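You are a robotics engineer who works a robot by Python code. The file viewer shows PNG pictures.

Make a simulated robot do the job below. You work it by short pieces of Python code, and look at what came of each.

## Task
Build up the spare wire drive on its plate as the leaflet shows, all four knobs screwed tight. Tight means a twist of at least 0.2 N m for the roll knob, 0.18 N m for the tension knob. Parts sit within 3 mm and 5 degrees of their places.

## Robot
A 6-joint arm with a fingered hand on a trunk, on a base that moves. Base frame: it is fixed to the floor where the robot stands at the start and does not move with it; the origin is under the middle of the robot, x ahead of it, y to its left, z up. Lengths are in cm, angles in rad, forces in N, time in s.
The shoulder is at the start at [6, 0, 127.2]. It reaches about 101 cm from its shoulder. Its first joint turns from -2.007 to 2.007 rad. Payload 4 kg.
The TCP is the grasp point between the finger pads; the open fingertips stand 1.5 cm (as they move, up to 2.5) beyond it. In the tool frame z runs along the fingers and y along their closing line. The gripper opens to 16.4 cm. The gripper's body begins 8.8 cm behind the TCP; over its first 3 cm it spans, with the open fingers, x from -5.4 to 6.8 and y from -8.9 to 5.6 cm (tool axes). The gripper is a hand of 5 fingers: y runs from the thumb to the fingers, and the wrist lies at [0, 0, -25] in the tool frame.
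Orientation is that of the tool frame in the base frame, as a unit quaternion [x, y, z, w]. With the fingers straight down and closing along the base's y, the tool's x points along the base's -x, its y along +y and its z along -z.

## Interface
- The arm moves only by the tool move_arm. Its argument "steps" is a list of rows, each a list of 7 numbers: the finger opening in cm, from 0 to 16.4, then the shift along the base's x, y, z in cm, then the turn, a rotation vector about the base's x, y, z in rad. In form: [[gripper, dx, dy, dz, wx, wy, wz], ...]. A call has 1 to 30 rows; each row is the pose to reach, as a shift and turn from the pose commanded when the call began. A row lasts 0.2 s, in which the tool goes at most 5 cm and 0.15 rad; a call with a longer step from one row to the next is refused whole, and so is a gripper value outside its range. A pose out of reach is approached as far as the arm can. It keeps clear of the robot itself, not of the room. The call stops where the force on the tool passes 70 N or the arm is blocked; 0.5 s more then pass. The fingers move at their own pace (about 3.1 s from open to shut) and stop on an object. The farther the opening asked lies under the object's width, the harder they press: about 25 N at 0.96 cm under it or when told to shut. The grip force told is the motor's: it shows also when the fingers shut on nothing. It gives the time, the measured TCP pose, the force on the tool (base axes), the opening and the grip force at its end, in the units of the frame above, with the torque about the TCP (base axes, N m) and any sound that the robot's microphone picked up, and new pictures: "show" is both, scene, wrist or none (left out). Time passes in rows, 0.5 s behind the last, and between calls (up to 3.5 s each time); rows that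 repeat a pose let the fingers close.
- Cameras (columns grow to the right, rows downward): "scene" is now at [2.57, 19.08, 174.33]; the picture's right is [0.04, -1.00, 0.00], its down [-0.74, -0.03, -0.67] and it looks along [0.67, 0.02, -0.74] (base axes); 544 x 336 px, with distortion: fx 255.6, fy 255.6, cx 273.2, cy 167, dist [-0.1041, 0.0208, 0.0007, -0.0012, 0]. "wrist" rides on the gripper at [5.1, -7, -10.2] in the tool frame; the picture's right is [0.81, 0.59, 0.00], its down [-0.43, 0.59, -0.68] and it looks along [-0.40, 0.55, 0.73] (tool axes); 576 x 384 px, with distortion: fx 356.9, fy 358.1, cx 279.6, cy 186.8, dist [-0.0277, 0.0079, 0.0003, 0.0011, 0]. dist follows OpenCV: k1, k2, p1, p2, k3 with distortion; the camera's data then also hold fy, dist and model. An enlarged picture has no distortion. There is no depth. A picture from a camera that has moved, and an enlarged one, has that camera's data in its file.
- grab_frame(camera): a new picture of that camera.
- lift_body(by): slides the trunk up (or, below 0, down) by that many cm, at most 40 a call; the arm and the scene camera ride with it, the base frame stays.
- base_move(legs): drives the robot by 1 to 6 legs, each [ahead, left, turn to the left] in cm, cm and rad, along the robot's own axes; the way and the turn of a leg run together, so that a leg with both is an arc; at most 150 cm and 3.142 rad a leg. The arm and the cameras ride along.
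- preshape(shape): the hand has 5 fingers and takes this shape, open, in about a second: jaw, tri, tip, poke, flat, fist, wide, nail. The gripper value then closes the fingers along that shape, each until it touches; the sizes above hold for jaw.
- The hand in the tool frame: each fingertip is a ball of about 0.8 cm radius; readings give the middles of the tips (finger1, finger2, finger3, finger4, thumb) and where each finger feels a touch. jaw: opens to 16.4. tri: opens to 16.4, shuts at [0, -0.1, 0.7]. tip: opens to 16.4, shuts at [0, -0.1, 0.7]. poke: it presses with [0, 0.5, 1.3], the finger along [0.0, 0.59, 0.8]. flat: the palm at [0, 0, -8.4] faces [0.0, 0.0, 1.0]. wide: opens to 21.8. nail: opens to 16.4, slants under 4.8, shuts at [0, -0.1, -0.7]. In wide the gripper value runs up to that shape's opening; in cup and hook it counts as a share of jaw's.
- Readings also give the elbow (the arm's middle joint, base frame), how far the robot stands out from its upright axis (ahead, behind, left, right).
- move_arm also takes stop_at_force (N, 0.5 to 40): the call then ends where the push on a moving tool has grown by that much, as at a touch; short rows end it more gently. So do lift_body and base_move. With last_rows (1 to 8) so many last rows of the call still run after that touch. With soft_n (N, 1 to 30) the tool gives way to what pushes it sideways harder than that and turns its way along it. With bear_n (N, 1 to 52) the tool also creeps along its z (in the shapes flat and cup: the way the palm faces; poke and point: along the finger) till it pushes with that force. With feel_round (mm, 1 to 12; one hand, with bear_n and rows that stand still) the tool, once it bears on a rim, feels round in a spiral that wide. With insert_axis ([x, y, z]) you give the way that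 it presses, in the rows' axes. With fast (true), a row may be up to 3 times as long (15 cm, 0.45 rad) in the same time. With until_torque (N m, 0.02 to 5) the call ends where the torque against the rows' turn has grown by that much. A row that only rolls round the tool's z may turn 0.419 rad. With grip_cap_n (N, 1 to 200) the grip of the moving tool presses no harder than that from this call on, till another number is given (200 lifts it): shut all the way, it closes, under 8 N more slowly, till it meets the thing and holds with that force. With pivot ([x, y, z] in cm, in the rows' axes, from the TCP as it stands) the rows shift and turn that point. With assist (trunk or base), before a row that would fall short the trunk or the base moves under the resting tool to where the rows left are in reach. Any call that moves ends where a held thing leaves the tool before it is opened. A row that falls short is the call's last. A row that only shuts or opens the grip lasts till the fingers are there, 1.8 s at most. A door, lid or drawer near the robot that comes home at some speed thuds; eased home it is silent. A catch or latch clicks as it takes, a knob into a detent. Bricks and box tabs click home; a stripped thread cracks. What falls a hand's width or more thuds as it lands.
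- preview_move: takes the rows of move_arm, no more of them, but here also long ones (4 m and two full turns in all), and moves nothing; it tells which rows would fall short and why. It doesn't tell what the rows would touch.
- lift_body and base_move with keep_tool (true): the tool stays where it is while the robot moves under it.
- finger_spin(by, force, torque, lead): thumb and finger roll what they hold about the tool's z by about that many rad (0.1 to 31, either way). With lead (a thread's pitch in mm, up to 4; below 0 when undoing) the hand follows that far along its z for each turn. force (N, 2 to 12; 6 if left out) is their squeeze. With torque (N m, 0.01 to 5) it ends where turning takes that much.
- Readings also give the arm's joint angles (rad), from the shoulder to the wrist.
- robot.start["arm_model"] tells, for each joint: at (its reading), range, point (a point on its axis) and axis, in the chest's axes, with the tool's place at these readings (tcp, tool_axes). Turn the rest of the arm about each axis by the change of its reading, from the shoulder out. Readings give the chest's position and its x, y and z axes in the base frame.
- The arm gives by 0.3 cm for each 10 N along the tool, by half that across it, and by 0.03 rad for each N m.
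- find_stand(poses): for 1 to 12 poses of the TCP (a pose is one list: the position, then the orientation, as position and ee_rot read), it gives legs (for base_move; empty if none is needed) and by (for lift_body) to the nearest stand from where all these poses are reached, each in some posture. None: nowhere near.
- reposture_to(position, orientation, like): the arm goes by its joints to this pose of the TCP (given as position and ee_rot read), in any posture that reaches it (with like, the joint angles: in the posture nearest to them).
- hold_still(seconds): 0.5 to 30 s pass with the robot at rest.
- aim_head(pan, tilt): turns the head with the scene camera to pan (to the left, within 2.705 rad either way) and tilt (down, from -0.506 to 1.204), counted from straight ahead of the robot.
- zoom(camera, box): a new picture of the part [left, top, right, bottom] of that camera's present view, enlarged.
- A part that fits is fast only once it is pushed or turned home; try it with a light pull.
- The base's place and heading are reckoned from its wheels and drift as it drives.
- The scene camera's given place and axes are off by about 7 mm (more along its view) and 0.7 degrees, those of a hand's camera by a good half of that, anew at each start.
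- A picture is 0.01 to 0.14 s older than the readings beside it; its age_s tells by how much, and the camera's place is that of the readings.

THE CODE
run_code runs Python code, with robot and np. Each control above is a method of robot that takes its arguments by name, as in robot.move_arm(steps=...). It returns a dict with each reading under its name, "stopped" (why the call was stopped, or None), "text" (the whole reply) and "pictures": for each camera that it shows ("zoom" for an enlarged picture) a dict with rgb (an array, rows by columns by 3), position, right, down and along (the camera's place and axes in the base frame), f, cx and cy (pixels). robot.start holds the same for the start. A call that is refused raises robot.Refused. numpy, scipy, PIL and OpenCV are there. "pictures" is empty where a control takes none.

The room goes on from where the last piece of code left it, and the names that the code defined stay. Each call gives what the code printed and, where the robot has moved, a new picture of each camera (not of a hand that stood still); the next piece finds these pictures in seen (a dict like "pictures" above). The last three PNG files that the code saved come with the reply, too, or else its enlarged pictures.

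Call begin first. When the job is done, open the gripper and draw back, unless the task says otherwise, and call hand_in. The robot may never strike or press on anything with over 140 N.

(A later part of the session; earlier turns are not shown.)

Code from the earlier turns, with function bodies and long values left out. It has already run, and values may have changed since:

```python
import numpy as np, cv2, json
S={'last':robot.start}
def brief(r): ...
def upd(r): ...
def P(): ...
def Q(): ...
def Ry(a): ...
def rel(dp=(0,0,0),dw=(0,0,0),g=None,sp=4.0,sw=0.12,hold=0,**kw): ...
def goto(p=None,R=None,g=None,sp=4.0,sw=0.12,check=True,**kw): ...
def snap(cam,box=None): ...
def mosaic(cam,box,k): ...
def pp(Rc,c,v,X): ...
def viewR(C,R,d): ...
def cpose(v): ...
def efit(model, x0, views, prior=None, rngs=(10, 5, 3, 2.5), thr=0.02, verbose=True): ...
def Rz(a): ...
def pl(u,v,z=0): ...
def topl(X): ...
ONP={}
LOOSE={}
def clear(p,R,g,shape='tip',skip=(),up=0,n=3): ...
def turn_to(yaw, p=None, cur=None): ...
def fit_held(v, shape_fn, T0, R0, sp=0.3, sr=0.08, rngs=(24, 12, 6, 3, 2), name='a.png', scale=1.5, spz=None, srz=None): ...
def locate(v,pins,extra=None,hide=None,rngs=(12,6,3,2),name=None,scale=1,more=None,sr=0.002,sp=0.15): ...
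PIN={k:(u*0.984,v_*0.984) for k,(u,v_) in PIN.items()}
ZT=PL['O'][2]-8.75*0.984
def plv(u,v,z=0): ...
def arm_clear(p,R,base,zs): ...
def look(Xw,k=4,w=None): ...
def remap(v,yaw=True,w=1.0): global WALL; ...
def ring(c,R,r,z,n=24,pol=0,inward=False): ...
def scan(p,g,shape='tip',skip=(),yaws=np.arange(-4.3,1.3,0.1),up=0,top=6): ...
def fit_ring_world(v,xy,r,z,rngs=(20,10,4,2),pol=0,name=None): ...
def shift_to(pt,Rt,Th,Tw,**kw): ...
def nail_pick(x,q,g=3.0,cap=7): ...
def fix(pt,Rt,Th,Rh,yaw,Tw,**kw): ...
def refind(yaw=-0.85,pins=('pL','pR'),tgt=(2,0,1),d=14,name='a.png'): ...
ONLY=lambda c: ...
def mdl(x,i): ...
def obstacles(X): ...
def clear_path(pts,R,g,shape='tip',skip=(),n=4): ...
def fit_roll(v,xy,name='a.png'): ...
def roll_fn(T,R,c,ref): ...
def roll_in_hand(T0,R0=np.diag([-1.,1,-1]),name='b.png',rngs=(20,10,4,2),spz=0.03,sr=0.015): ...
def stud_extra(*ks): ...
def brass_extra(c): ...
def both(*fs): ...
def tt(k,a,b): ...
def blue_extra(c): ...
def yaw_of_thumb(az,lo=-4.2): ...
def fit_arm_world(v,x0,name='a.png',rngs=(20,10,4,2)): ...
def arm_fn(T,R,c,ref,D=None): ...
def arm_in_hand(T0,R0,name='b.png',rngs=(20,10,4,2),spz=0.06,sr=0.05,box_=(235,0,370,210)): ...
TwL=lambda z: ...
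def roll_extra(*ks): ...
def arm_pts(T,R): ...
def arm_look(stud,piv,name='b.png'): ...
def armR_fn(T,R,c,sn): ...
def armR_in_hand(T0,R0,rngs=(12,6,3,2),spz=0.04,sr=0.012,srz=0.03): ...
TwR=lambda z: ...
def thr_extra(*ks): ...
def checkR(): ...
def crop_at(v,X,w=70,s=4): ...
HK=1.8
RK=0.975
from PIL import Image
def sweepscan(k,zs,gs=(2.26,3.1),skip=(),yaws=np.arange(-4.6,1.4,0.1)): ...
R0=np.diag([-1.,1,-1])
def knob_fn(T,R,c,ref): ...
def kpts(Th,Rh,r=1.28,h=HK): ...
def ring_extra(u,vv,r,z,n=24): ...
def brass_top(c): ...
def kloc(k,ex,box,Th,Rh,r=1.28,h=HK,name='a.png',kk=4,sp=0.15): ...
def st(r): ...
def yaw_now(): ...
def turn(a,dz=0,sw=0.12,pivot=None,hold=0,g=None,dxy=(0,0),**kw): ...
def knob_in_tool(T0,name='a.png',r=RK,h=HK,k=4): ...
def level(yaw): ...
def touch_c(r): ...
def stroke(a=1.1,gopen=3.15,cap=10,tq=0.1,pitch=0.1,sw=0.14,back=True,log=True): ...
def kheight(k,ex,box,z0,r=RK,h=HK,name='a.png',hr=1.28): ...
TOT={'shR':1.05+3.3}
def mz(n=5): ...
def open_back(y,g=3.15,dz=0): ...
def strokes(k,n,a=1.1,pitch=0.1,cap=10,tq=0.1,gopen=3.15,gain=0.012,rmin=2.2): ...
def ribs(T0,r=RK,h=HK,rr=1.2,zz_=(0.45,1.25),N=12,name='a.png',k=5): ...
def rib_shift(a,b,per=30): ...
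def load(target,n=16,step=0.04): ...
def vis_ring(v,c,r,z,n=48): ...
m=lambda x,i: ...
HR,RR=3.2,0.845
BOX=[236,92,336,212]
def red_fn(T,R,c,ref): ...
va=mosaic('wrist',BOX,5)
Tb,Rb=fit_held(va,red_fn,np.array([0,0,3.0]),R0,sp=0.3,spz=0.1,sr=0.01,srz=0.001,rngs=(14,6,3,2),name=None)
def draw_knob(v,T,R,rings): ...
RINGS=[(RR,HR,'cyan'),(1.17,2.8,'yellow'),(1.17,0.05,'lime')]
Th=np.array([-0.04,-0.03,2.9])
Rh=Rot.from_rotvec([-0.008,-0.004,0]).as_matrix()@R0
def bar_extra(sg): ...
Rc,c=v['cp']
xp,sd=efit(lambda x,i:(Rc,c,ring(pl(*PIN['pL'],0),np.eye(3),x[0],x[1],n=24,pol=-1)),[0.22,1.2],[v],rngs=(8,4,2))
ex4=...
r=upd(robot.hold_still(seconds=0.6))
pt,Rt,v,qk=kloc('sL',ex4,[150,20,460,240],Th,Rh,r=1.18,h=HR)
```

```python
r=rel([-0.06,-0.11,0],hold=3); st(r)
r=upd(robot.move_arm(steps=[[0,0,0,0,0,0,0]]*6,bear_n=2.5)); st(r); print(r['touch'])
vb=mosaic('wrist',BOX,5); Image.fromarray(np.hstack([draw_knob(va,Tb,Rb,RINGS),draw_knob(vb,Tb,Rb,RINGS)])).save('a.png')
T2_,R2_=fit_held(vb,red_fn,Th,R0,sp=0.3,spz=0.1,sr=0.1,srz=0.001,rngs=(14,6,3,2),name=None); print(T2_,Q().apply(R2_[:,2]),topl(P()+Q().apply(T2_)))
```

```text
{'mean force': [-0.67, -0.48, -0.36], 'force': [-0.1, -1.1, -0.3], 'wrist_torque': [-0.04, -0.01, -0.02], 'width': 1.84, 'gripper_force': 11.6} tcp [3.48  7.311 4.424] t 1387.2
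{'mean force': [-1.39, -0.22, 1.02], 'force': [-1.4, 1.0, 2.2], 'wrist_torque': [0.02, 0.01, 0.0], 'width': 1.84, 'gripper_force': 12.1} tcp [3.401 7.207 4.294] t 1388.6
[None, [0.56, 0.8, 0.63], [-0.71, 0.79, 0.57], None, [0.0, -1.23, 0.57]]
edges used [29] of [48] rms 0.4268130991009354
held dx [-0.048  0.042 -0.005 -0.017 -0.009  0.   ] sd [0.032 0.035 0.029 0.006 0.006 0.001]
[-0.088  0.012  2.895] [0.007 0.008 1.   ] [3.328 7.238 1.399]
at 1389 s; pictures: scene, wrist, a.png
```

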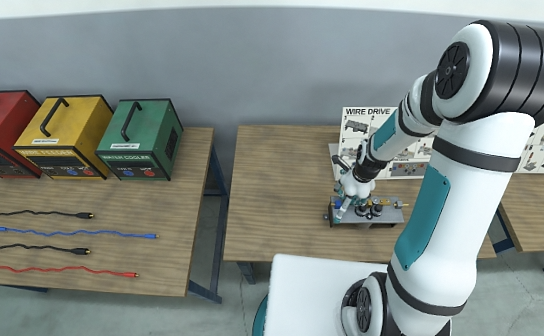

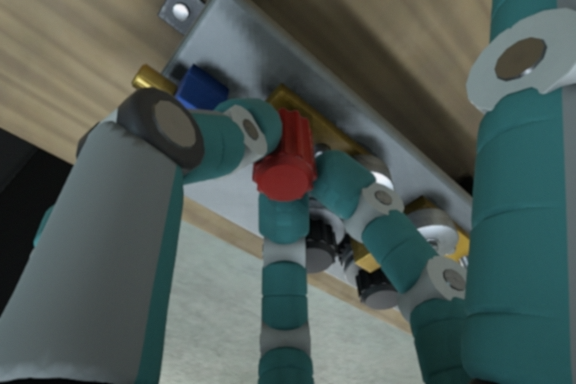

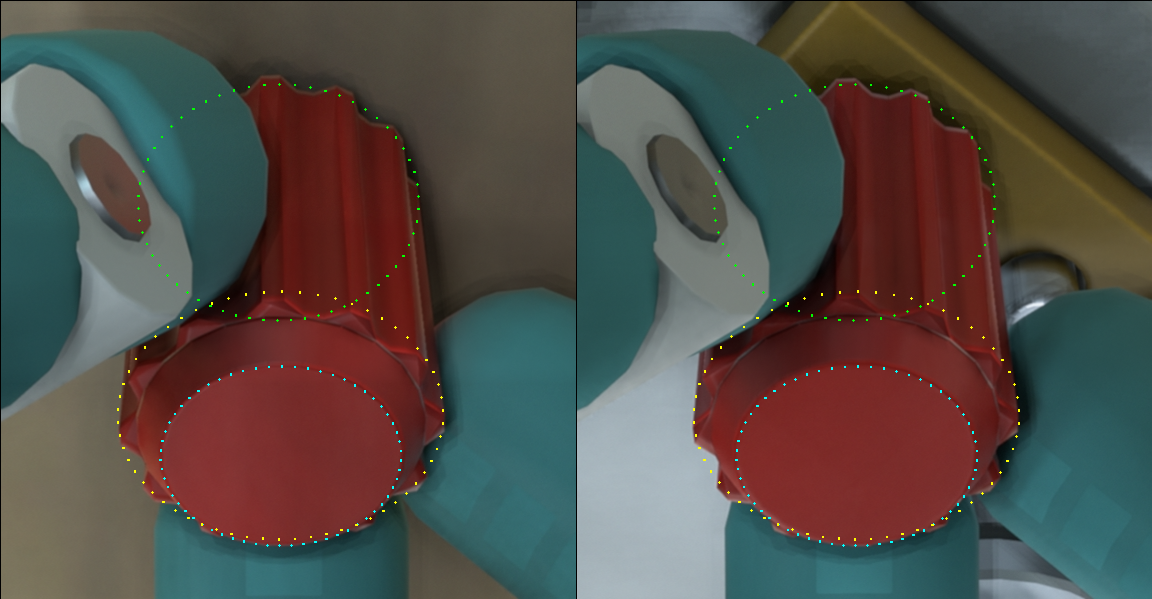

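```python
r=rel([-0.04,0,0],hold=2); st(r)
r=turn(-1.15,dz=-0.025,sw=0.08,pivot=Q().apply([-0.05,-0.02,0.6]),until_torque=0.1,hold=3); st(r); print(yaw_now()-2*np.pi, r['touch'])
if not r['stopped']:
    r=rel(g=3.1,hold=2); st(r); print(r['fingertips'],r.get('touch'))
    vb=mosaic('wrist',BOX,5); Image.fromarray(np.hstack([draw_knob(va,Tb,Rb,RINGS),draw_knob(vb,Tb,Rb,RINGS)])).save('a.png')
    T2_,R2_=fit_held(vb,red_fn,Th,R0,sp=0.3,spz=0.1,sr=0.1,srz=0.001,rngs=(24,14,6,3,2),name=None); print(T2_,Q().apply(R2_[:,2]),topl(P()+Q().apply(T2_)))
```

```text
{'mean force': [-1.18, 0.2, 2.51], 'force': [-1.5, 1.3, 2.6], 'wrist_torque': [-0.01, 0.0, -0.01], 'width': 1.84, 'gripper_force': 12.4} tcp [3.392 7.218 4.284] t 1389.5
{'mean force': [-0.07, 3.47, 2.53], 'force': [1.1, 2.9, 1.8], 'wrist_torque': [0.03, 0.01, -0.01], 'width': 1.79, 'gripper_force': 12.1} tcp [3.315 7.255 4.174] t 1393.2
-4.441389224084631 [None, [0.59, 0.85, 0.6], [-0.66, 0.82, 0.61], None, [0.07, -1.22, 0.52]]
{'mean force': [-0.2, 0.73, 0.31], 'force': [0.1, 0.7, -0.4], 'wrist_torque': [0.02, 0.0, 0.06], 'width': 3.08, 'gripper_force': 0.1} tcp [3.322 7.214 4.204] t 1395.8
[[11.21, -3.52, -0.98], [1.28, 1.91, 0.66], [-1.36, 1.87, 0.66], [-11.23, -3.73, -0.99], [-0.07, -2.25, 0.74]] None
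edges used [25] of [48] rms 0.32101620341976267
held dx [-0.103 -0.087 -0.096 -0.006 -0.021 -0.   ] sd [0.041 0.038 0.035 0.006 0.008 0.001]
[-0.143 -0.117  2.804] [ 0.003 -0.016  1.   ] [3.431 7.365 1.4  ]
at 1396 s; pictures: scene, wrist, a.png
```

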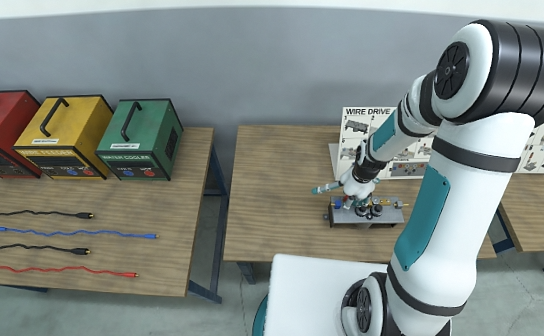

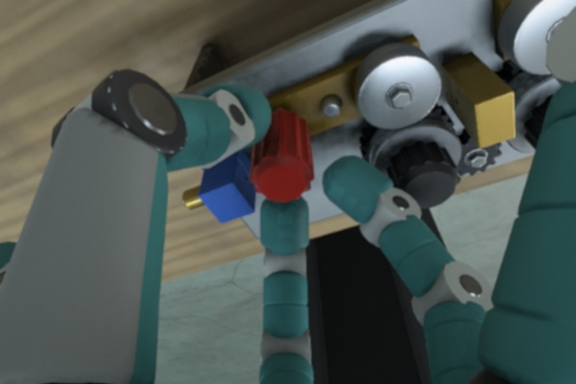

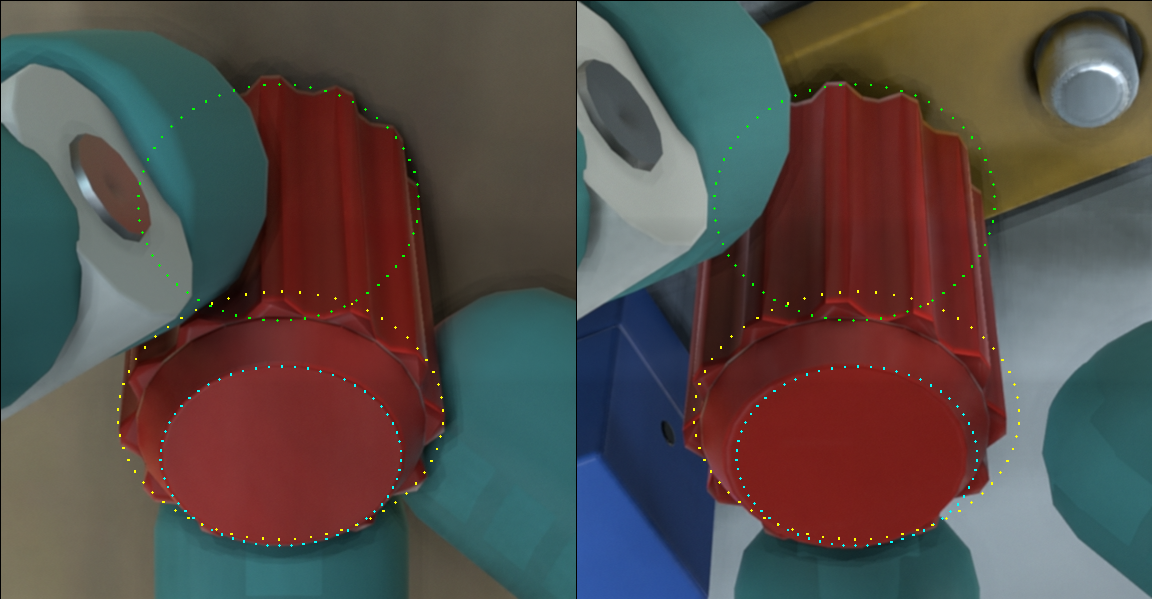

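```python
y=yaw_now(); r=rel(Q().apply([-0.1,-0.07,-0.3]),level(y),hold=1)
r=turn(1.14,sw=0.14,hold=1); st(r); print(yaw_now()-2*np.pi,r.get('touch'))
def centre(tz,r=RR,h=HR,tol=0.1,name='a.png'):
    T=knob_in_tool([0,0,tz],r=r,h=h,name=name); d=T-[0.0,-0.02,tz]
    if np.linalg.norm(d)>tol: rel(Q().apply(d*0.8),hold=1)
    return T
Tk=centre(3.12); TOT['sL']=1.15
r=strokes('sL',10,a=1.14,gopen=3.05,pitch=0.125,rmin=2.1); print(TOT,r and r['stopped'],yaw_now()-2*np.pi)
if r is None: Tk=centre(3.12,name='b.png')
```

```text
{'force': [0.5, -0.5, -0.8], 'wrist_torque': [0.01, 0.01, 0.01], 'width': 3.08, 'gripper_force': 0.0} tcp [3.404 7.357 4.414] t 1398.4
-3.2977415085715815 None
edges used [29] of [48] rms 0.33403384060143604 knob in tool [-0.019  0.018  3.055] plate [3.357 7.348 1.359]
t 1403.0 turned 1.13 F1 [0.03, -0.12, 0.3] F2 [-0.02, 0.97, 0.0] Mz 0.03 w 1.92 tcp [3.413 7.347 4.394]   
t 1411.6 turned 1.13 F1 [0.42, -0.17, 0.12] F2 [0.68, 1.3, 0.51] Mz 0.02 w 1.91 tcp [3.4   7.308 4.364]   
t 1419.0 turned 1.13 F1 [0.15, 0.33, 0.6] F2 [-0.88, 1.17, 1.23] Mz 0.01 w 1.64 tcp [3.444 7.354 4.364]   
t 1426.3 turned 1.14 F1 [0.32, 0.31, 0.09] F2 [0.13, 1.26, 0.41] Mz 0.01 w 1.71 tcp [3.323 7.354 4.284]   
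t 1433.9 turned 1.14 F1 [-0.42, -0.05, 0.42] F2 [-0.05, 3.67, 0.71] Mz -0.02 w 1.99 tcp [3.458 7.403 4.224]   
t 1441.8 turned 1.13 F1 [0.23, 0.66, 0.26] F2 [1.12, 0.36, -0.01] Mz 0.04 w 1.82 tcp [3.368 7.29  4.254]   
t 1449.5 turned 1.14 F1 [0.2, -0.63, 0.04] F2 [1.99, 0.48, -0.21] Mz 0.05 w 1.77 tcp [3.333 7.464 4.354]   
t 1457.7 turned 1.14 F1 [0.19, 0.07, 0.29] F2 [2.26, -1.81, 0.03] Mz 0.03 w 1.92 tcp [3.441 7.434 4.304]   
t 1466.0 turned 1.14 F1 [0.15, 0.62, 0.24] F2 [0.74, 0.88, 0.23] Mz 0.03 w 1.87 tcp [3.504 7.349 4.244]   
t 1473.6 turned 1.14 F1 [0.04, 0.21, 0.23] F2 [1.02, -0.58, 0.06] Mz 0.02 w 1.79 tcp [3.61  7.42  4.294]   
{'shR': 25.250000000000007, 'shL': 26.18999999999999, 'sL': 12.55} None -3.3017265731701197
edges used [26] of [48] rms 0.36050527563710993 knob in tool [-0.064 -0.004  3.136] plate [3.489 7.359 1.278]
at 1477 s; pictures: scene, wrist, a.png, b.png
```

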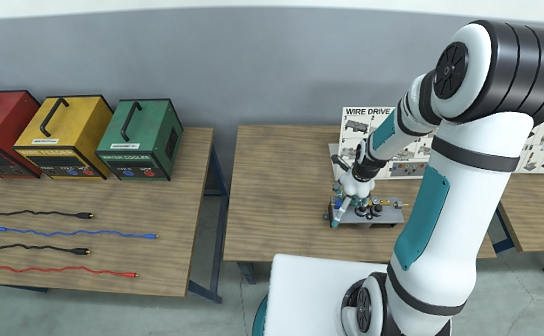

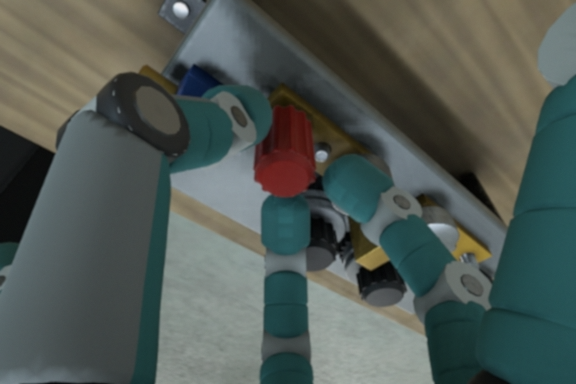

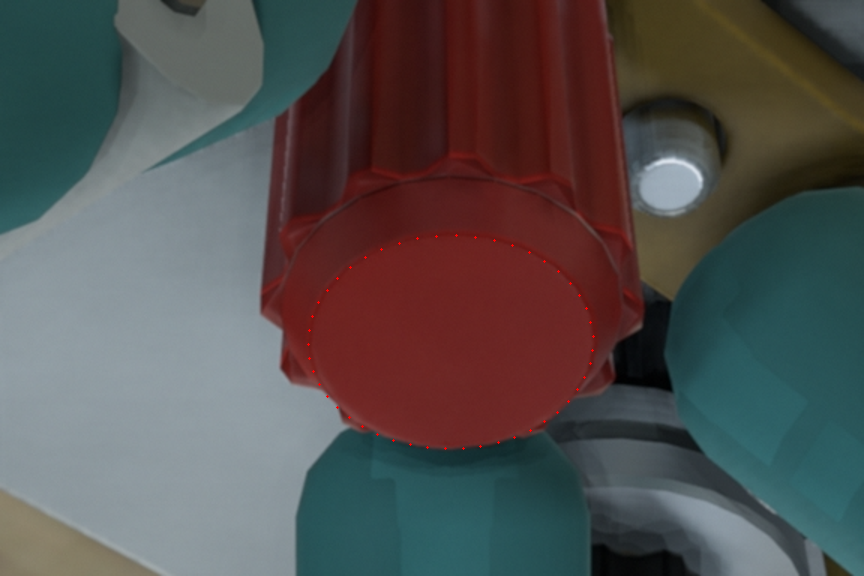

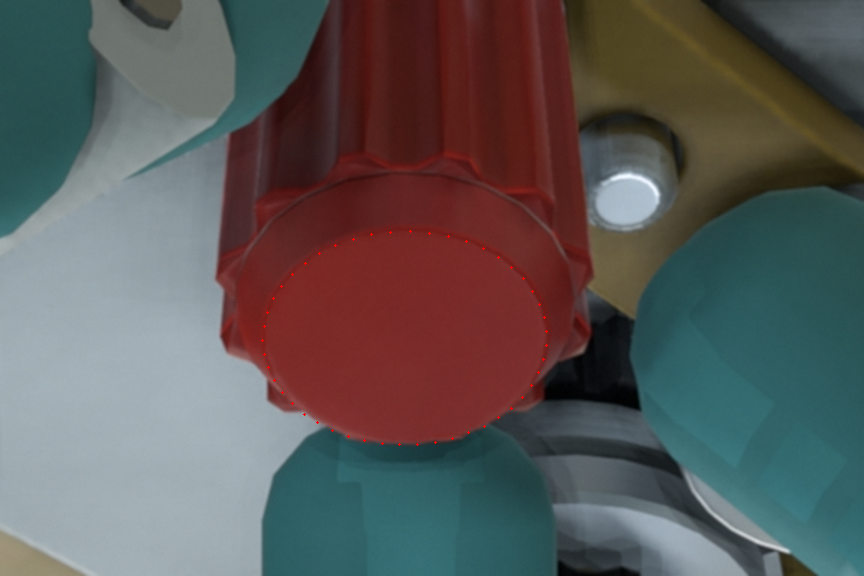

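```python
r=strokes('sL',10,a=1.14,gopen=3.05,pitch=0.125,rmin=2.1); print(TOT,r and r['stopped'],yaw_now()-2*np.pi)
if r is None:
    Tk=centre(3.12,name='b.png')
    r=strokes('sL',10,a=1.14,gopen=3.05,pitch=0.1,rmin=2.1); print(TOT,r and r['stopped'],yaw_now()-2*np.pi)
if r is not None: print(r.get('touch'),r['force'],r['wrist_torque'])
```

```text
t 1480.9 turned 1.14 F1 [0.08, 0.97, 0.15] F2 [2.77, -1.31, 0.04] Mz 0.05 w 1.71 tcp [3.418 7.406 4.074]   
t 1489.0 turned 1.14 F1 [0.29, -0.29, 0.14] F2 [1.31, -2.44, -3.66] Mz 0.01 w 1.94 tcp [3.432 7.335 4.134]   
t 1497.9 turned 1.14 F1 [0.12, -0.11, 0.52] F2 [1.61, -2.51, 0.02] Mz 0.02 w 1.76 tcp [3.557 7.384 4.134]   
t 1505.8 turned 1.13 F1 [-0.32, -0.24, 0.28] F2 [-1.98, 0.13, 1.88] Mz 0.04 w 1.75 tcp [3.625 7.238 4.244]   
t 1514.2 turned 1.14 F1 [-0.17, 0.31, 0.3] F2 [-1.26, 1.03, 0.03] Mz 0.01 w 2.02 tcp [3.543 7.225 4.114]   
t 1521.6 turned 1.14 F1 [0.19, 0.55, 0.09] F2 [0.56, -2.28, 0.08] Mz -0.03 w 1.59 tcp [3.606 7.25  4.204]   
t 1529.1 turned 1.13 F1 [-0.09, -0.02, 0.31] F2 [1.38, -0.76, 0.1] Mz 0.04 w 1.76 tcp [3.508 7.278 4.104]   
t 1536.6 turned 1.14 F1 [0.62, 0.02, 0.08] F2 [0.86, -2.81, 0.45] Mz 0.01 w 1.69 tcp [3.595 7.241 4.064]   
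t 1544.3 turned 1.14 F1 [0.25, 0.78, 0.11] F2 [0.26, 0.29, 0.17] Mz 0.06 w 1.67 tcp [3.573 7.343 4.004]   
t 1552.5 turned 1.14 F1 [-0.18, 0.93, 0.21] F2 [-0.04, 1.39, 0.15] Mz 0.06 w 1.72 tcp [3.641 7.307 3.924]   
{'shR': 25.250000000000007, 'shL': 26.18999999999999, 'sL': 23.950000000000006} None -3.2997362379926063
edges used [20] of [48] rms 0.35617696317312375 knob in tool [-0.066 -0.104  2.937] plate [3.61  7.375 1.038]
t 1561.0 turned 1.14 F1 [-0.69, -0.81, 0.07] F2 [-2.13, -0.97, 1.91] Mz 0.04 w 1.96 tcp [3.609 7.41  4.224]   
t 1568.9 turned 1.14 F1 [-0.11, 0.45, 0.47] F2 [0.34, 1.32, -0.05] Mz 0.04 w 1.64 tcp [3.583 7.332 4.134]   
t 1576.8 turned 1.04 F1 [0.36, 0.29, 0.31] F2 [0.3, 0.6, 0.1] Mz 0.07 w 1.79 tcp [3.583 7.452 4.054] stopped in row 9: the torque grew by the amount asked; the commanded pose is now the measured one  
{'shR': 25.250000000000007, 'shL': 26.18999999999999, 'sL': 26.230000000000008} stopped in row 9: the torque grew by the amount asked; the commanded pose is now the measured one -4.340911642835731
[None, [0.87, 0.99, 0.68], [-0.71, 1.02, 0.64], None, [0.09, -1.06, 0.71]] [0.3, 0.6, 0.1] [0.04, 0.0, 0.07]
at 1577 s; pictures: scene, wrist, b.png
```

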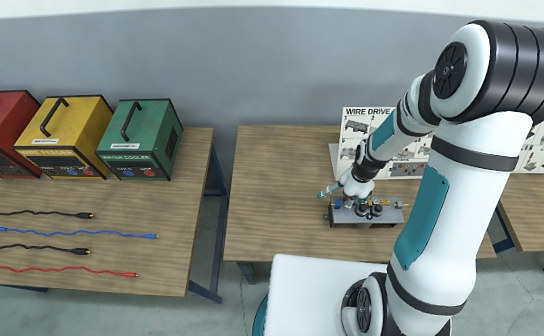

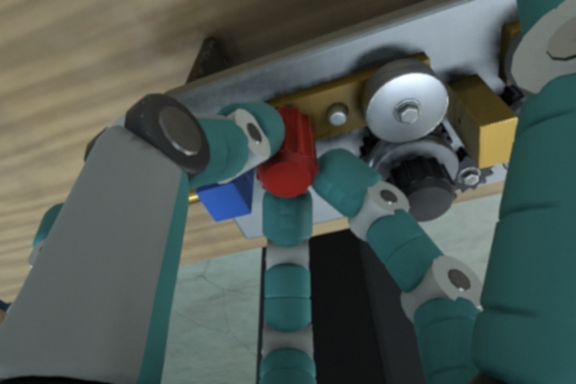

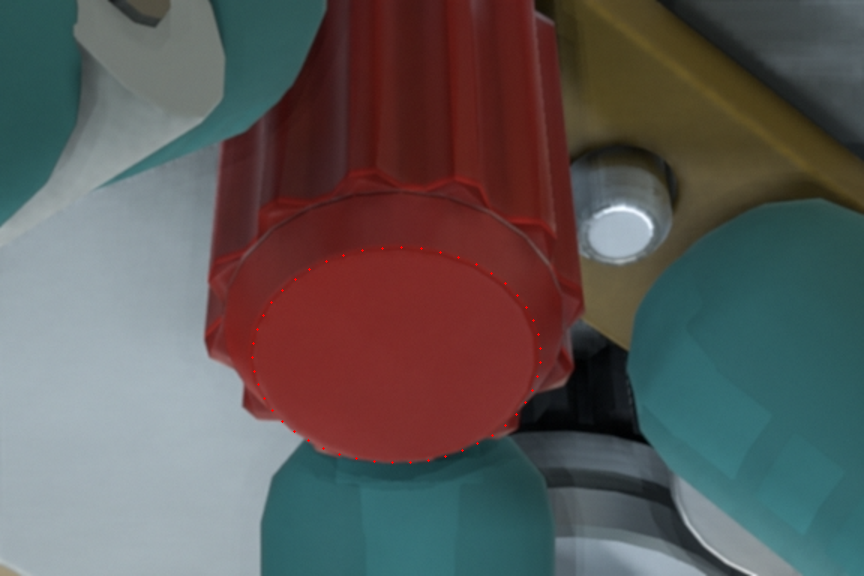

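```python
def rribs(T,name='a.png'): return ribs(T,r=RR,h=HR,rr=1.08,zz_=(1.3,2.6),name=name)
r=open_back(-3.35,g=3.1); Tk=centre(3.1); A=rribs([0,0,3.1]); yA=yaw_now(); m0,f0,r=mz(3); print(m0,f0)
load(0.26,n=24,step=0.04)
print(yaw_now()-2*np.pi)
r=open_back(yA,g=3.1); B=rribs(A['T'],name='b.png'); rib_shift(A,B)
```

```text
edges used [27] of [48] rms 0.29014307063458133 knob in tool [-0.032  0.023  3.07 ] plate [3.438 7.309 0.924]
knob in tool [-0.048  0.044  3.1  ] rib phase -6.8 deg yaw 2.933
[-0.01  -0.013  0.013] [-0.007  0.13  -0.08 ]
{'mean force': [-0.6, 0.91, 0.27], 'force': [-1.0, 1.5, 0.2], 'wrist_torque': [0.01, -0.02, 0.02], 'width': 1.79, 'gripper_force': 24.8} tcp [3.453 7.343 3.974] t 1583.9
turned 0.042 0.11 M [0.035 0.028 0.082] F [-1.935  1.465  0.19 ] [False, True, True, False, True]  
turned 0.077 0.09 M [0.025 0.028 0.082] F [-0.765  2.035  0.095] [False, True, True, False, True]  
turned 0.121 0.05 M [0.03  0.028 0.082] F [ 0.42   0.86  -2.665] [False, True, True, False, True]  
turned 0.158 0.08 M [ 0.035 -0.012  0.072] F [ 0.02   1.07  -0.625] [False, True, True, False, True]  
turned 0.200 0.15 M [0.08  0.003 0.107] F [ 0.84   0.84  -2.555] [False, True, True, False, True]  
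turned 0.237 0.12 M [ 0.065 -0.027  0.117] F [ 2.625  0.92  -0.43 ] [False, True, True, False, True]  
turned 0.280 0.17 M [ 0.055 -0.002  0.132] F [ 2.795  0.08  -3.095] [False, True, True, False, True]  
turned 0.317 0.15 M [ 0.03  -0.027  0.162] F [ 3.165 -2.225 -3.625] [False, True, True, False, True]  
turned 0.359 0.18 M [ 0.015 -0.022  0.162] F [ 2.56  -2.125 -0.93 ] [False, True, True, False, True]  
turned 0.397 0.14 M [ 0.065 -0.072  0.152] F [ 2.32  -0.025 -2.66 ] [False, True, True, False, True]  
turned 0.439 0.14 M [ 0.025 -0.047  0.187] F [ 1.58  -2.02  -3.395] [False, True, True, False, True]  
turned 0.477 0.18 M [ 0.015 -0.017  0.187] F [ 1.095 -2.635 -0.42 ] [False, True, True, False, True]  
turned 0.517 0.21 M [ 0.035 -0.037  0.192] F [ 1.16 -2.97 -3.12] [False, True, True, False, True]  
turned 0.554 0.21 M [ 0.01  -0.027  0.177] F [ 0.66  -2.285 -0.04 ] [False, True, True, False, True]  
turned 0.594 0.18 M [ 0.01  -0.012  0.167] F [-0.32 -2.46 -2.24] [False, True, True, False, True]  
turned 0.636 0.2 M [-0.005 -0.007  0.177] F [-0.505 -3.125  0.17 ] [False, True, True, False, True]  
turned 0.676 0.25 M [ 0.005 -0.017  0.217] F [-0.48  -2.9    0.245] [False, True, True, False, True]  
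turned 0.711 0.27 M [ 0.03  -0.007  0.227] F [-0.45 -2.74  0.05] [False, True, True, False, True]  
turned 0.754 0.24 M [ 0.035 -0.027  0.237] F [-1.34  -0.27   0.005] [False, True, True, False, True]  
turned 0.794 0.24 M [ 0.055 -0.027  0.227] F [-0.895 -0.32  -2.4  ] [False, True, True, False, True]  
turned 0.836 0.26 M [0.05  0.008 0.257] F [-0.78  0.56 -0.13] [False, True, True, False, True]  
turned 0.870 0.24 M [0.02  0.008 0.257] F [-0.67  -2.175 -0.055] [False, True, True, False, True]  
turned 0.915 0.29 M [ 0.04  -0.022  0.262] F [-0.15   0.12  -0.245] [False, True, True, False, True]  
held [ 0.04  -0.039  0.257] [-0.27   0.33  -0.088] [None, [0.76, 0.92, 0.52], [-0.83, 0.83, 0.68], None, [0.04, -1.09, 0.66]]
-4.258790385404502
knob in tool [-0.046  0.038  3.11 ] rib phase -8.3 deg yaw 2.939
knob turned clockwise by -1.8 deg (mod 30) corr 0.98
at 1629 s; pictures: scene, wrist, a.png, b.png
```

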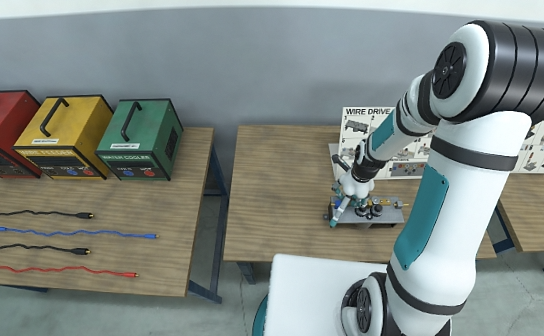

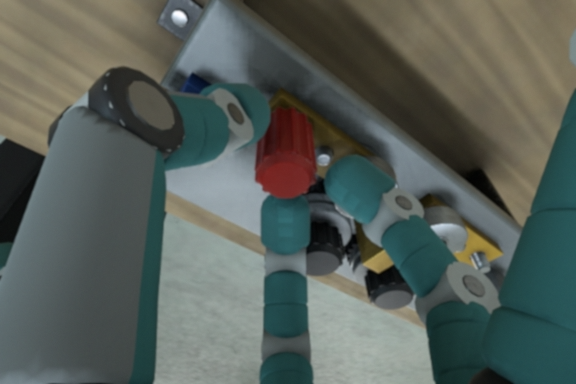

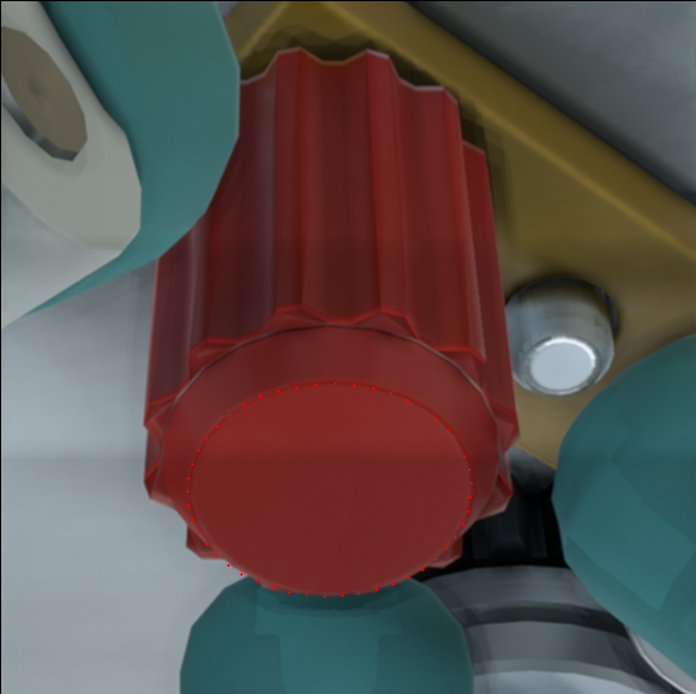

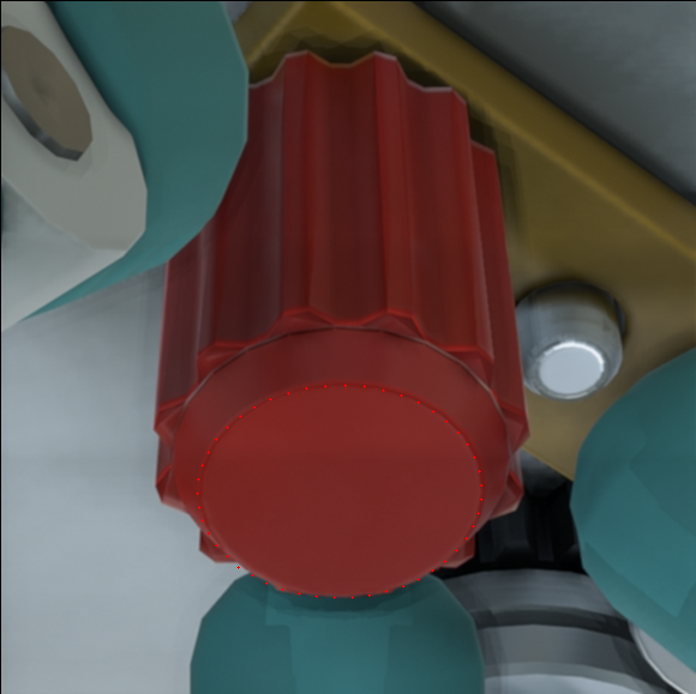

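```python
A=B; yA=yaw_now()
load(0.215,n=20,step=0.04)
r=open_back(yA,g=3.1); B=rribs(A['T'],name='b.png'); rib_shift(A,B)
```

```text
{'mean force': [-0.61, -0.04, 0.22], 'force': [-2.0, 0.1, -0.3], 'wrist_torque': [-0.02, 0.05, -0.01], 'width': 1.82, 'gripper_force': 17.5} tcp [3.495 7.37  3.944] t 1631.4
turned 0.040 0.01 M [-0.01   0.038  0.022] F [-0.335 -0.26   0.25 ] [False, True, True, False, True]  
turned 0.079 0.05 M [-0.035  0.028  0.017] F [ 0.49  -1.37  -0.005] [False, True, True, False, True]  
turned 0.119 0.06 M [-0.065  0.058  0.042] F [-0.075 -2.245  0.11 ] [False, True, True, False, True]  
turned 0.158 0.11 M [-0.005  0.068  0.122] F [ 0.38  -1.965  0.005] [False, True, True, False, True]  
turned 0.194 0.16 M [0.    0.033 0.147] F [ 0.115 -0.705 -0.225] [False, True, True, False, True]  
turned 0.233 0.17 M [-0.02   0.043  0.162] F [ 0.315 -2.82   0.   ] [False, True, True, False, True]  
turned 0.278 0.18 M [-0.025  0.038  0.202] F [-0.38  -2.595 -0.28 ] [False, True, True, False, True]  
turned 0.316 0.19 M [0.005 0.028 0.157] F [-2.65  -2.8   -0.105] [False, True, True, False, True]  
turned 0.355 0.18 M [0.01  0.038 0.202] F [-3.095 -2.8   -0.075] [False, True, True, False, True]  
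turned 0.397 0.22 M [0.015 0.003 0.202] F [-2.335 -3.01   0.035] [False, True, True, False, True]  
turned 0.439 0.23 M [-0.025  0.048  0.062] F [ 0.12   2.655 -0.13 ] [False, True, True, False, True]  
turned 0.476 0.06 M [-0.025  0.033  0.062] F [-0.62  5.52  0.43] [False, True, True, False, True]  
turned 0.520 0.1 M [-0.005  0.008  0.122] F [-1.     8.615 -0.205] [False, True, True, False, True]  
turned 0.554 0.2 M [ 0.02  -0.002  0.177] F [-0.715  9.215 -0.335] [False, True, True, False, True]  
turned 0.591 0.27 M [0.01  0.013 0.237] F [-0.705  8.525  0.36 ] [False, True, True, False, True]  
held [-0.015 -0.027  0.254] [-0.6    8.53   0.193] [None, [0.82, 1.1, 0.61], [-0.75, -0.44, 0.24], None, [0.09, -0.95, 0.55]]
knob in tool [-0.019  0.009  3.124] rib phase -8.5 deg yaw 2.917
knob turned clockwise by 0.8 deg (mod 30) corr 0.99
at 1663 s; pictures: scene, wrist, b.png
```

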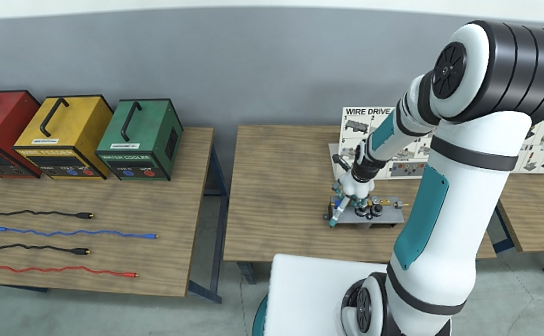

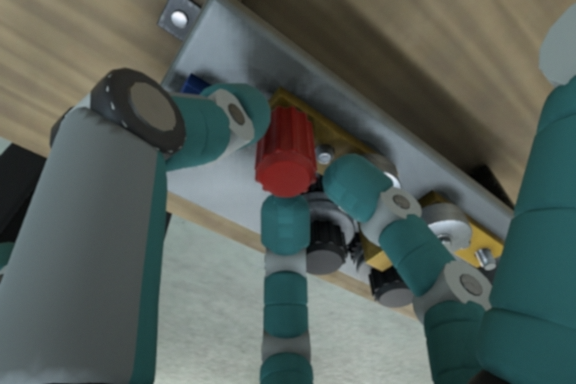

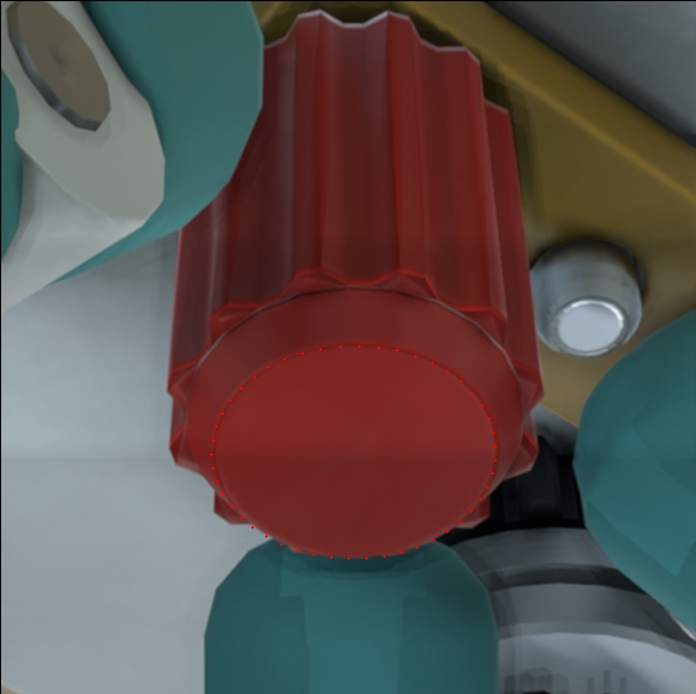

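```python
r=rel([0,0,7],sp=1.0); st(r)
ONP['redL']=('cyl',*PIN['sL'],0.8,1.18,2.8); ONP['redLtop']=('cyl',*PIN['sL'],3.6,0.95,0.4)
for z in(3.95,4.4):
    print('z',z); sweepscan('sR',[z],gs=(1.9,3.05),skip=('sR','barR'),yaws=np.arange(-4.6,1.9,0.1))
xr=np.array(LOOSE['redR'][:2]); pg=np.array([*xr,ZT+3.05])
scan(pg,3.6,skip=('redR','table'),up=6,top=10,yaws=np.arange(-4.6,1.6,0.1))
for b in [(31,-5,0),(33,-8,0),(33,-12,0)]: print(b,arm_clear(pg,Ry(0),b,127.3),arm_clear(pg,Ry(0),b,120))
```

```text
{'force': [0.1, 0.3, 0.3], 'wrist_torque': [0.0, -0.01, -0.01], 'width': 3.11, 'gripper_force': 0.0} tcp [ 3.458  7.523 11.144] t 1664.8
z 3.95
-4.6 (0.6, 'outlet', 'f2') | -4.5 (0.45, 'outlet', 'f2') | -4.4 (0.32, 'outlet', 'f2') | -4.3 (0.2, 'outlet', 'f2') | -4.2 (0.11, 'outlet', 'f2') | -4.1 (-0.57, 'knobLtop', 'f4') | -4.0 (-0.73, 'knobL', 'f4') | -3.9 (-0.65, 'knobLtop', 'f4') | -3.8 (-0.01, 'outlet', 'f2') | -3.7 (0.09, 'outlet', 'f2') | -3.6 (0.25, 'outlet', 'f2') | -3.5 (0.43, 'outlet', 'f2') | -3.4 (0.63, 'outlet', 'f2') | -3.3 (0.53, 'outlet', 'f3') | -3.2 (0.39, 'outlet', 'f3') | -3.1 (0.26, 'outlet', 'f3') | -3.0 (0.16, 'outlet', 'f3') | -2.9 (0.08, 'outlet', 'f3') | -2.8 (0.02, 'outlet', 'f3') | -2.7 (-0.03, 'outlet', 'f3') | -2.6 (-0.04, 'outlet', 'f3') | -2.5 (0.03, 'outlet', 'f3') | -2.4 (0.16, 'outlet', 'f3') | -2.3 (0.32, 'outlet', 'f3') | -2.2 (0.52, 'outlet', 'f3') | -2.1 (0.72, 'outlet', 'f3') | -2.0 (0.76, 'rollerL', 'f1') | -1.9 (0.53, 'boltL', 'f1') | -1.8 (0.29, 'boltL', 'f1') | -1.7 (0.43, 'brass', 'f1') | -1.6 (-0.46, 'knobLtop', 'f1') | -1.5 (-0.71, 'knobL', 'f1') | -1.4 (-0.65, 'knobLtop', 'f1') | -1.3 (-0.06, 'knobL', 'f1') | -1.2 (0.86, 'knobL', 'f1') | -1.1 (0.86, 'tube', 'th') | -1.0 (0.78, 'tube', 'th') | -0.9 (0.71, 'outlet', 'th') | -0.8 (0.55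, 'outlet', 'th') | -0.7 (0.41, 'outlet', 'th') | -0.6 (0.28, 'outlet', 'th') | -0.5 (0.17, 'outlet', 'th') | -0.4 (0.09, 'outlet', 'th') | -0.3 (0.02, 'outlet', 'th') | -0.2 (-0.02, 'outlet', 'th') | -0.1 (-0.04, 'outlet', 'th') | -0.0 (0.01, 'outlet', 'th') | 0.1 (0.14, 'outlet', 'th') | 0.2 (0.3, 'outlet', 'th') | 0.3 (0.49, 'outlet', 'th') | 0.4 (0.7, 'outlet', 'th') | 0.5 (0.79, 'rollerR', 'f3') | 0.6 (0.75, 'rollerR', 'f3') | 0.7 (0.73, 'rollerR', 'f3') | 0.8 (0.74, 'rollerR', 'f3') | 0.9 (0.78, 'rollerR', 'f3') | 1.0 (0.83, 'knobRtop', 'f3') | 1.1 (0.61, 'knobRtop', 'f3') | 1.2 (0.46, 'knobRtop', 'f3') | 1.3 (0.38, 'knobRtop', 'f3') | 1.4 (0.39, 'knobRtop', 'f3') | 1.5 (0.47, 'knobRtop', 'f3') | 1.6 (0.63, 'knobRtop', 'f3') | 1.7 (0.57, 'outlet', 'f2') | 1.8 (0.43, 'outlet', 'f2') | 
z 4.4
-4.6 (0.86, 'outlet', 'f2') | -4.5 (0.73, 'outlet', 'f2') | -4.4 (0.63, 'outlet', 'f2') | -4.3 (0.54, 'outlet', 'f2') | -4.2 (0.47, 'outlet', 'f2') | -4.1 (-0.18, 'knobLtop', 'f4') | -4.0 (-0.51, 'knobLtop', 'f4') | -3.9 (-0.28, 'knobLtop', 'f4') | -3.8 (0.27, 'knobLtop', 'f4') | -3.7 (0.46, 'outlet', 'f2') | -3.6 (0.57, 'outlet', 'f2') | -3.5 (0.72, 'outlet', 'f2') | -3.4 (0.89, 'outlet', 'f2') | -3.3 (0.8, 'outlet', 'f3') | -3.2 (0.68, 'outlet', 'f3') | -3.1 (0.59, 'outlet', 'f3') | -3.0 (0.51, 'outlet', 'f3') | -2.9 (0.45, 'outlet', 'f3') | -2.8 (0.41, 'outlet', 'f3') | -2.7 (0.38, 'outlet', 'f3') | -2.6 (0.37, 'outlet', 'f3') | -2.5 (0.41, 'outlet', 'f3') | -2.4 (0.5, 'outlet', 'f3') | -2.3 (0.63, 'outlet', 'f3') | -2.2 (0.79, 'outlet', 'f3') | -2.1 (0.96, 'outlet', 'f3') | -2.0 (1.15, 'outlet', 'f3') | -1.9 (0.9, 'boltL', 'f1') | -1.8 (0.73, 'boltL', 'f1') | -1.7 (0.58, 'brass', 'f1') | -1.6 (-0.13, 'knobLtop', 'f1') | -1.5 (-0.49, 'knobLtop', 'f1') | -1.4 (-0.35, 'knobLtop',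 'f1') | -1.3 (0.16, 'knobLtop', 'f1') | -1.2 (1.0, 'knobL', 'f1') | -1.1 (1.28, 'tube', 'th') | -1.0 (1.12, 'outlet', 'th') | -0.9 (0.96, 'outlet', 'th') | -0.8 (0.82, 'outlet', 'th') | -0.7 (0.7, 'outlet', 'th') | -0.6 (0.6, 'outlet', 'th') | -0.5 (0.52, 'outlet', 'th') | -0.4 (0.46, 'outlet', 'th') | -0.3 (0.41, 'outlet', 'th') | -0.2 (0.38, 'outlet', 'th') | -0.1 (0.37, 'outlet', 'th') | -0.0 (0.4, 'outlet', 'th') | 0.1 (0.49, 'outlet', 'th') | 0.2 (0.61, 'outlet', 'th') | 0.3 (0.77, 'outlet', 'th') | 0.4 (0.94, 'outlet', 'th') | 0.5 (1.13, 'outlet', 'th') | 0.6 (1.13, 'rollerR', 'f3') | 0.7 (1.11, 'rollerR', 'f3') | 0.8 (1.12, 'rollerR', 'f3') | 0.9 (1.15, 'rollerR', 'f3') | 1.0 (1.11, 'knobRtop', 'f3') | 1.1 (0.92, 'knobRtop', 'f3') | 1.2 (0.8, 'knobRtop', 'f3') | 1.3 (0.73, 'knobRtop', 'f3') | 1.4 (0.73, 'knobRtop', 'f3') | 1.5 (0.8, 'knobRtop', 'f3') | 1.6 (0.94, 'knobRtop', 'f3') | 1.7 (0.84, 'outlet', 'f2') | 1.8 (0.71, 'outlet', 'f2') | 
   (5.66, -0.5, [(5.66, 'leaflet', 'wristj'), (6.47, 'leafbase', 'f2')])
   (5.59, -0.4, [(5.59, 'leaflet', 'palm'), (6.49, 'leafbase', 'f2')])
   (5.51, -0.3, [(5.51, 'leaflet', 'palm'), (6.02, 'wall', 'f4')])
   (5.5, 1.1, [(5.5, 'leaflet', 'palm'), (5.72, 'leafbase', 'f4')])
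   (5.31, -0.2, [(5.31, 'wall', 'f4'), (5.49, 'leaflet', 'palm')])
   (5.26, -0.6, [(5.26, 'leaflet', 'f1'), (6.23, 'leafbase', 'f1')])
   (5.25, 1.0, [(5.25, 'wall', 'f4'), (5.49, 'leaflet', 'palm')])
   (4.84, 1.2, [(4.84, 'leafbase', 'f4'), (5.56, 'leaflet', 'palm')])
   (4.76, -2.8, [(4.76, 'leaflet', 'cam'), (5.06, 'wall', 'f1')])
   (4.7, -0.1, [(4.7, 'wall', 'f4'), (5.53, 'leaflet', 'palm')])
(31, -5, 0) (np.float64(74.8), [(5.7, 'leaflet'), (8.2, 'prop')]) (np.float64(73.5), [(5.6, 'leaflet'), (8.1, 'prop')])
(33, -8, 0) (np.float64(72.4), [(5.9, 'leaflet'), (8.8, 'prop')]) (np.float64(71.0), [(5.9, 'leaflet'), (8.7, 'prop')])
(33, -12, 0) (np.float64(71.8), [(6.1, 'leaflet'), (9.5, 'prop')]) (np.float64(70.4), [(6.0, 'leaflet'), (9.4, 'prop')])
at 1665 s; pictures: scene, wrist
```

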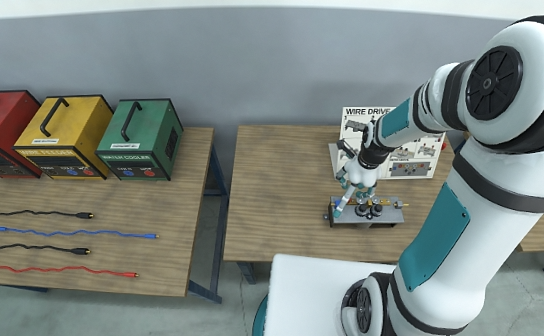

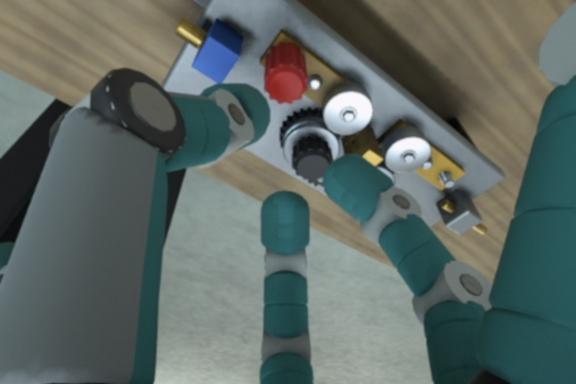

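```python
r=turn_to(-0.85,np.array([68,27,108])); brief(r); print(yaw_now())
b=S['last']['robot x, y, heading']; d=Rz(-b[2])@np.array([31-b[0],-5-b[1],0]); print(d)
r=upd(robot.base_move(legs=[[-2,float(d[1]),0],[float(d[0])+2,0,0]])); print(r['stopped'],r['robot x, y, heading'],r['position'],r.get('heard'))
```

```text
{'stopped': None, 'time_s': 1670.1, 'position': [67.8, 26.84, 108.15], 'ee_rot': [0.412, 0.911, -0.001, 0.001], 'force': [0.2, 0.4, 0.0], 'wrist_torque': [-0.01, 0.04, -0.02], 'width': 3.11, 'gripper_force': 0.0, 'joint angles': [0.072, 0.007, 0.0, 2.473, 0.0, 0.66, -0.813]}
-0.849448680272554
[  1.607 -35.096   0.   ]
None [30.91, -6.09, -0.018] [68.85, -9.08, 108.1] None
at 1673 s; pictures: scene, wrist
```

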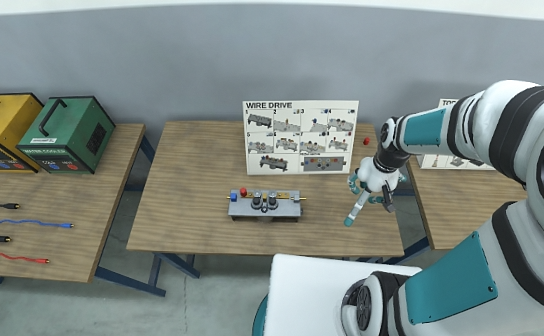

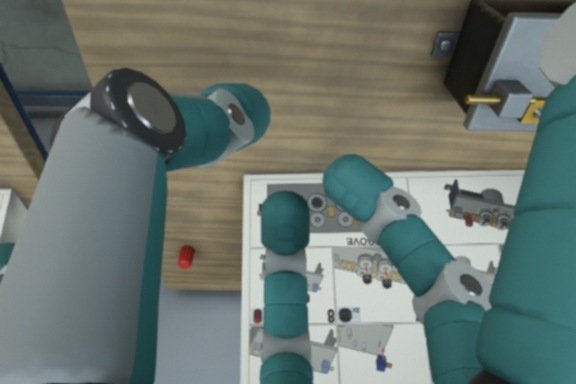

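```python
p,R=viewR(pl(2,-1,2.5),Ry(-0.85),15); print(clear(p,R,3.1),clear_path([P(),p+[0,0,3],p],R,3.1))
r=goto(p+[0,0,3],R,sp=3); r=goto(p,R,hold=1)
s_=snap('wrist'); u=pp(*cpose(s_),s_,np.array([pl(3.5,8.5,4),pl(3.5,-8.5,1.7),pl(-2,0,0),pl(5,0,2)])); print(u)
v=mosaic('wrist',[max(0,u[:,0].min()-20),max(0,u[:,1].min()-15),u[:,0].max()+25,u[:,1].max()+20],3)
ex5=both(thr_extra('sR'),ring_extra(0,-2.706,RK,2.015+HK,36),ring_extra(0,2.706,RK,2.015+HK,36),ring_extra(3.452,2.704,1.48,1.98,36),ring_extra(3.452,-2.704,1.48,1.98,36),brass_top)
pt,Rt=locate(v,[],extra=ex5,name='a.png',sp=1.0,sr=0.003,rngs=(45,30,20,10,5,2))
```

```text
[(9.48, 'knobRtop', 'f3'), (9.7, 'knobR', 'f3'), (9.94, 'knobLtop', 'f3')] [(9.48, 'knobRtop', 'f3'), (9.7, 'knobR', 'f3'), (9.94, 'knobLtop', 'f3'), (10.13, 'knobL', 'f3')]
[[401.662 213.127]
 [187.46  191.72 ]
 [292.759 123.497]
 [290.763 207.546]]
edges used [74] of [121] rms 0.4256595381108228
locate dx [ 0.028 -0.206  0.101  0.004  0.007  0.001] sd [0.03  0.027 0.039 0.002 0.002 0.002]
at 1677 s; pictures: scene, wrist, a.png
```

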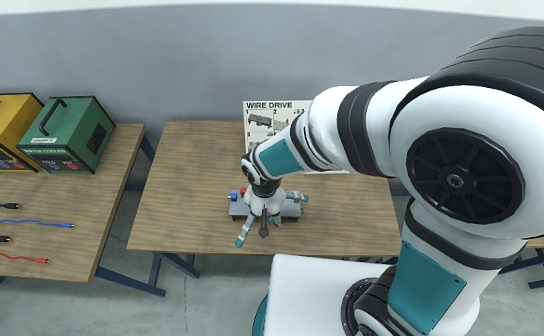

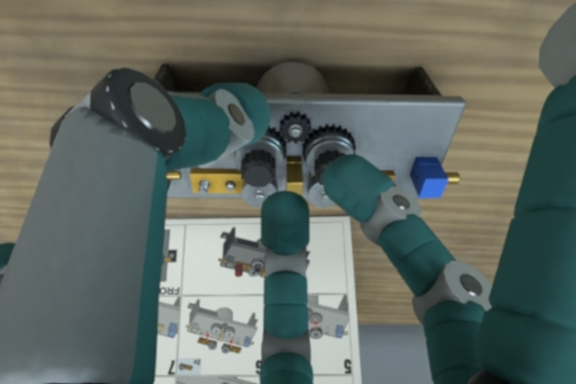

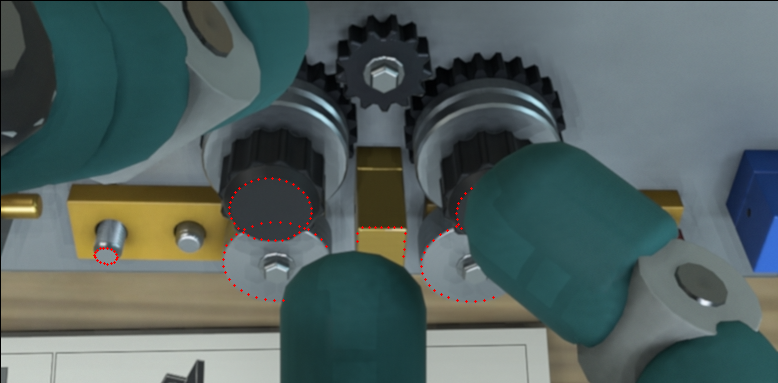

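```python
remap(v,yaw=False)
xr=np.array(LOOSE['redR'][:2]); R=Ry(-0.45)
w0=np.array([72,-22,104.]); print(clear_path([P(),w0],R,3.6))
r=goto(w0,R,g=3.6,sp=3.5)
r=upd(robot.lift_body(by=-5)); print(r['stopped'],r['position'],r['chest position'])
way=[P(),np.array([98,-24,ZT+12]),np.array([xr[0]-0.5,xr[1]-1.5,ZT+9])]
c=clear_path(way,R,3.6); print(c); b=S['last']['robot x, y, heading']; print([arm_clear(w,R,b,122.3) for w in way])
if c[0][0]>3:
    for w in way[1:]: r=goto(w,R,sp=3)
    r=rel(hold=1); brief(r)
    v=look([*xr,ZT+2],k=3); x3=fit_ring_world(v,xr,RR,HR+0.12,rngs=(40,20,10,4,2),name='a.png'); print(x3,xr)
```

```text
remap [ 0.001  0.195 -0.084] yaw 0.0 {'O': array([70.044, 20.725, 90.496]), 'th': np.float64(0.08504927140600517)}
[(9.04, 'knobRtop', 'f3'), (9.28, 'knobR', 'f3'), (9.55, 'knobLtop', 'f3'), (9.73, 'outlet', 'f4')]
None [72.04, -22.08, 98.61] [30.99, -6.04, 122.4]
[(4.11, 'redR', 'f2'), (6.13, 'leaflet', 'f2'), (7.5, 'table', 'f2'), (7.89, 'wall', 'f4')]
[(np.float64(38.6), [(33.7, 'prop'), (34.5, 'leaflet')]), (np.float64(63.7), [(14.2, 'prop'), (15.2, 'leaflet')]), (np.float64(72.7), [(9.8, 'leaflet'), (10.9, 'prop')])]
{'stopped': None, 'time_s': 1685.1, 'position': [107.71, -21.23, 90.99], 'ee_rot': [0.221, 0.975, 0.0, 0.001], 'force': [-0.4, 0.3, 0.0], 'wrist_torque': [0.01, 0.0, -0.01], 'width': 3.57, 'gripper_force': 0.1, 'joint angles': [0.192, 1.211, 0.0, 0.831, -0.002, 1.096, -1.332]}
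edges used [13] of [24] rms 0.3466401501709959
[108.05  -20.289] [108.167 -20.054]
at 1685 s; pictures: scene, wrist, a.png
```

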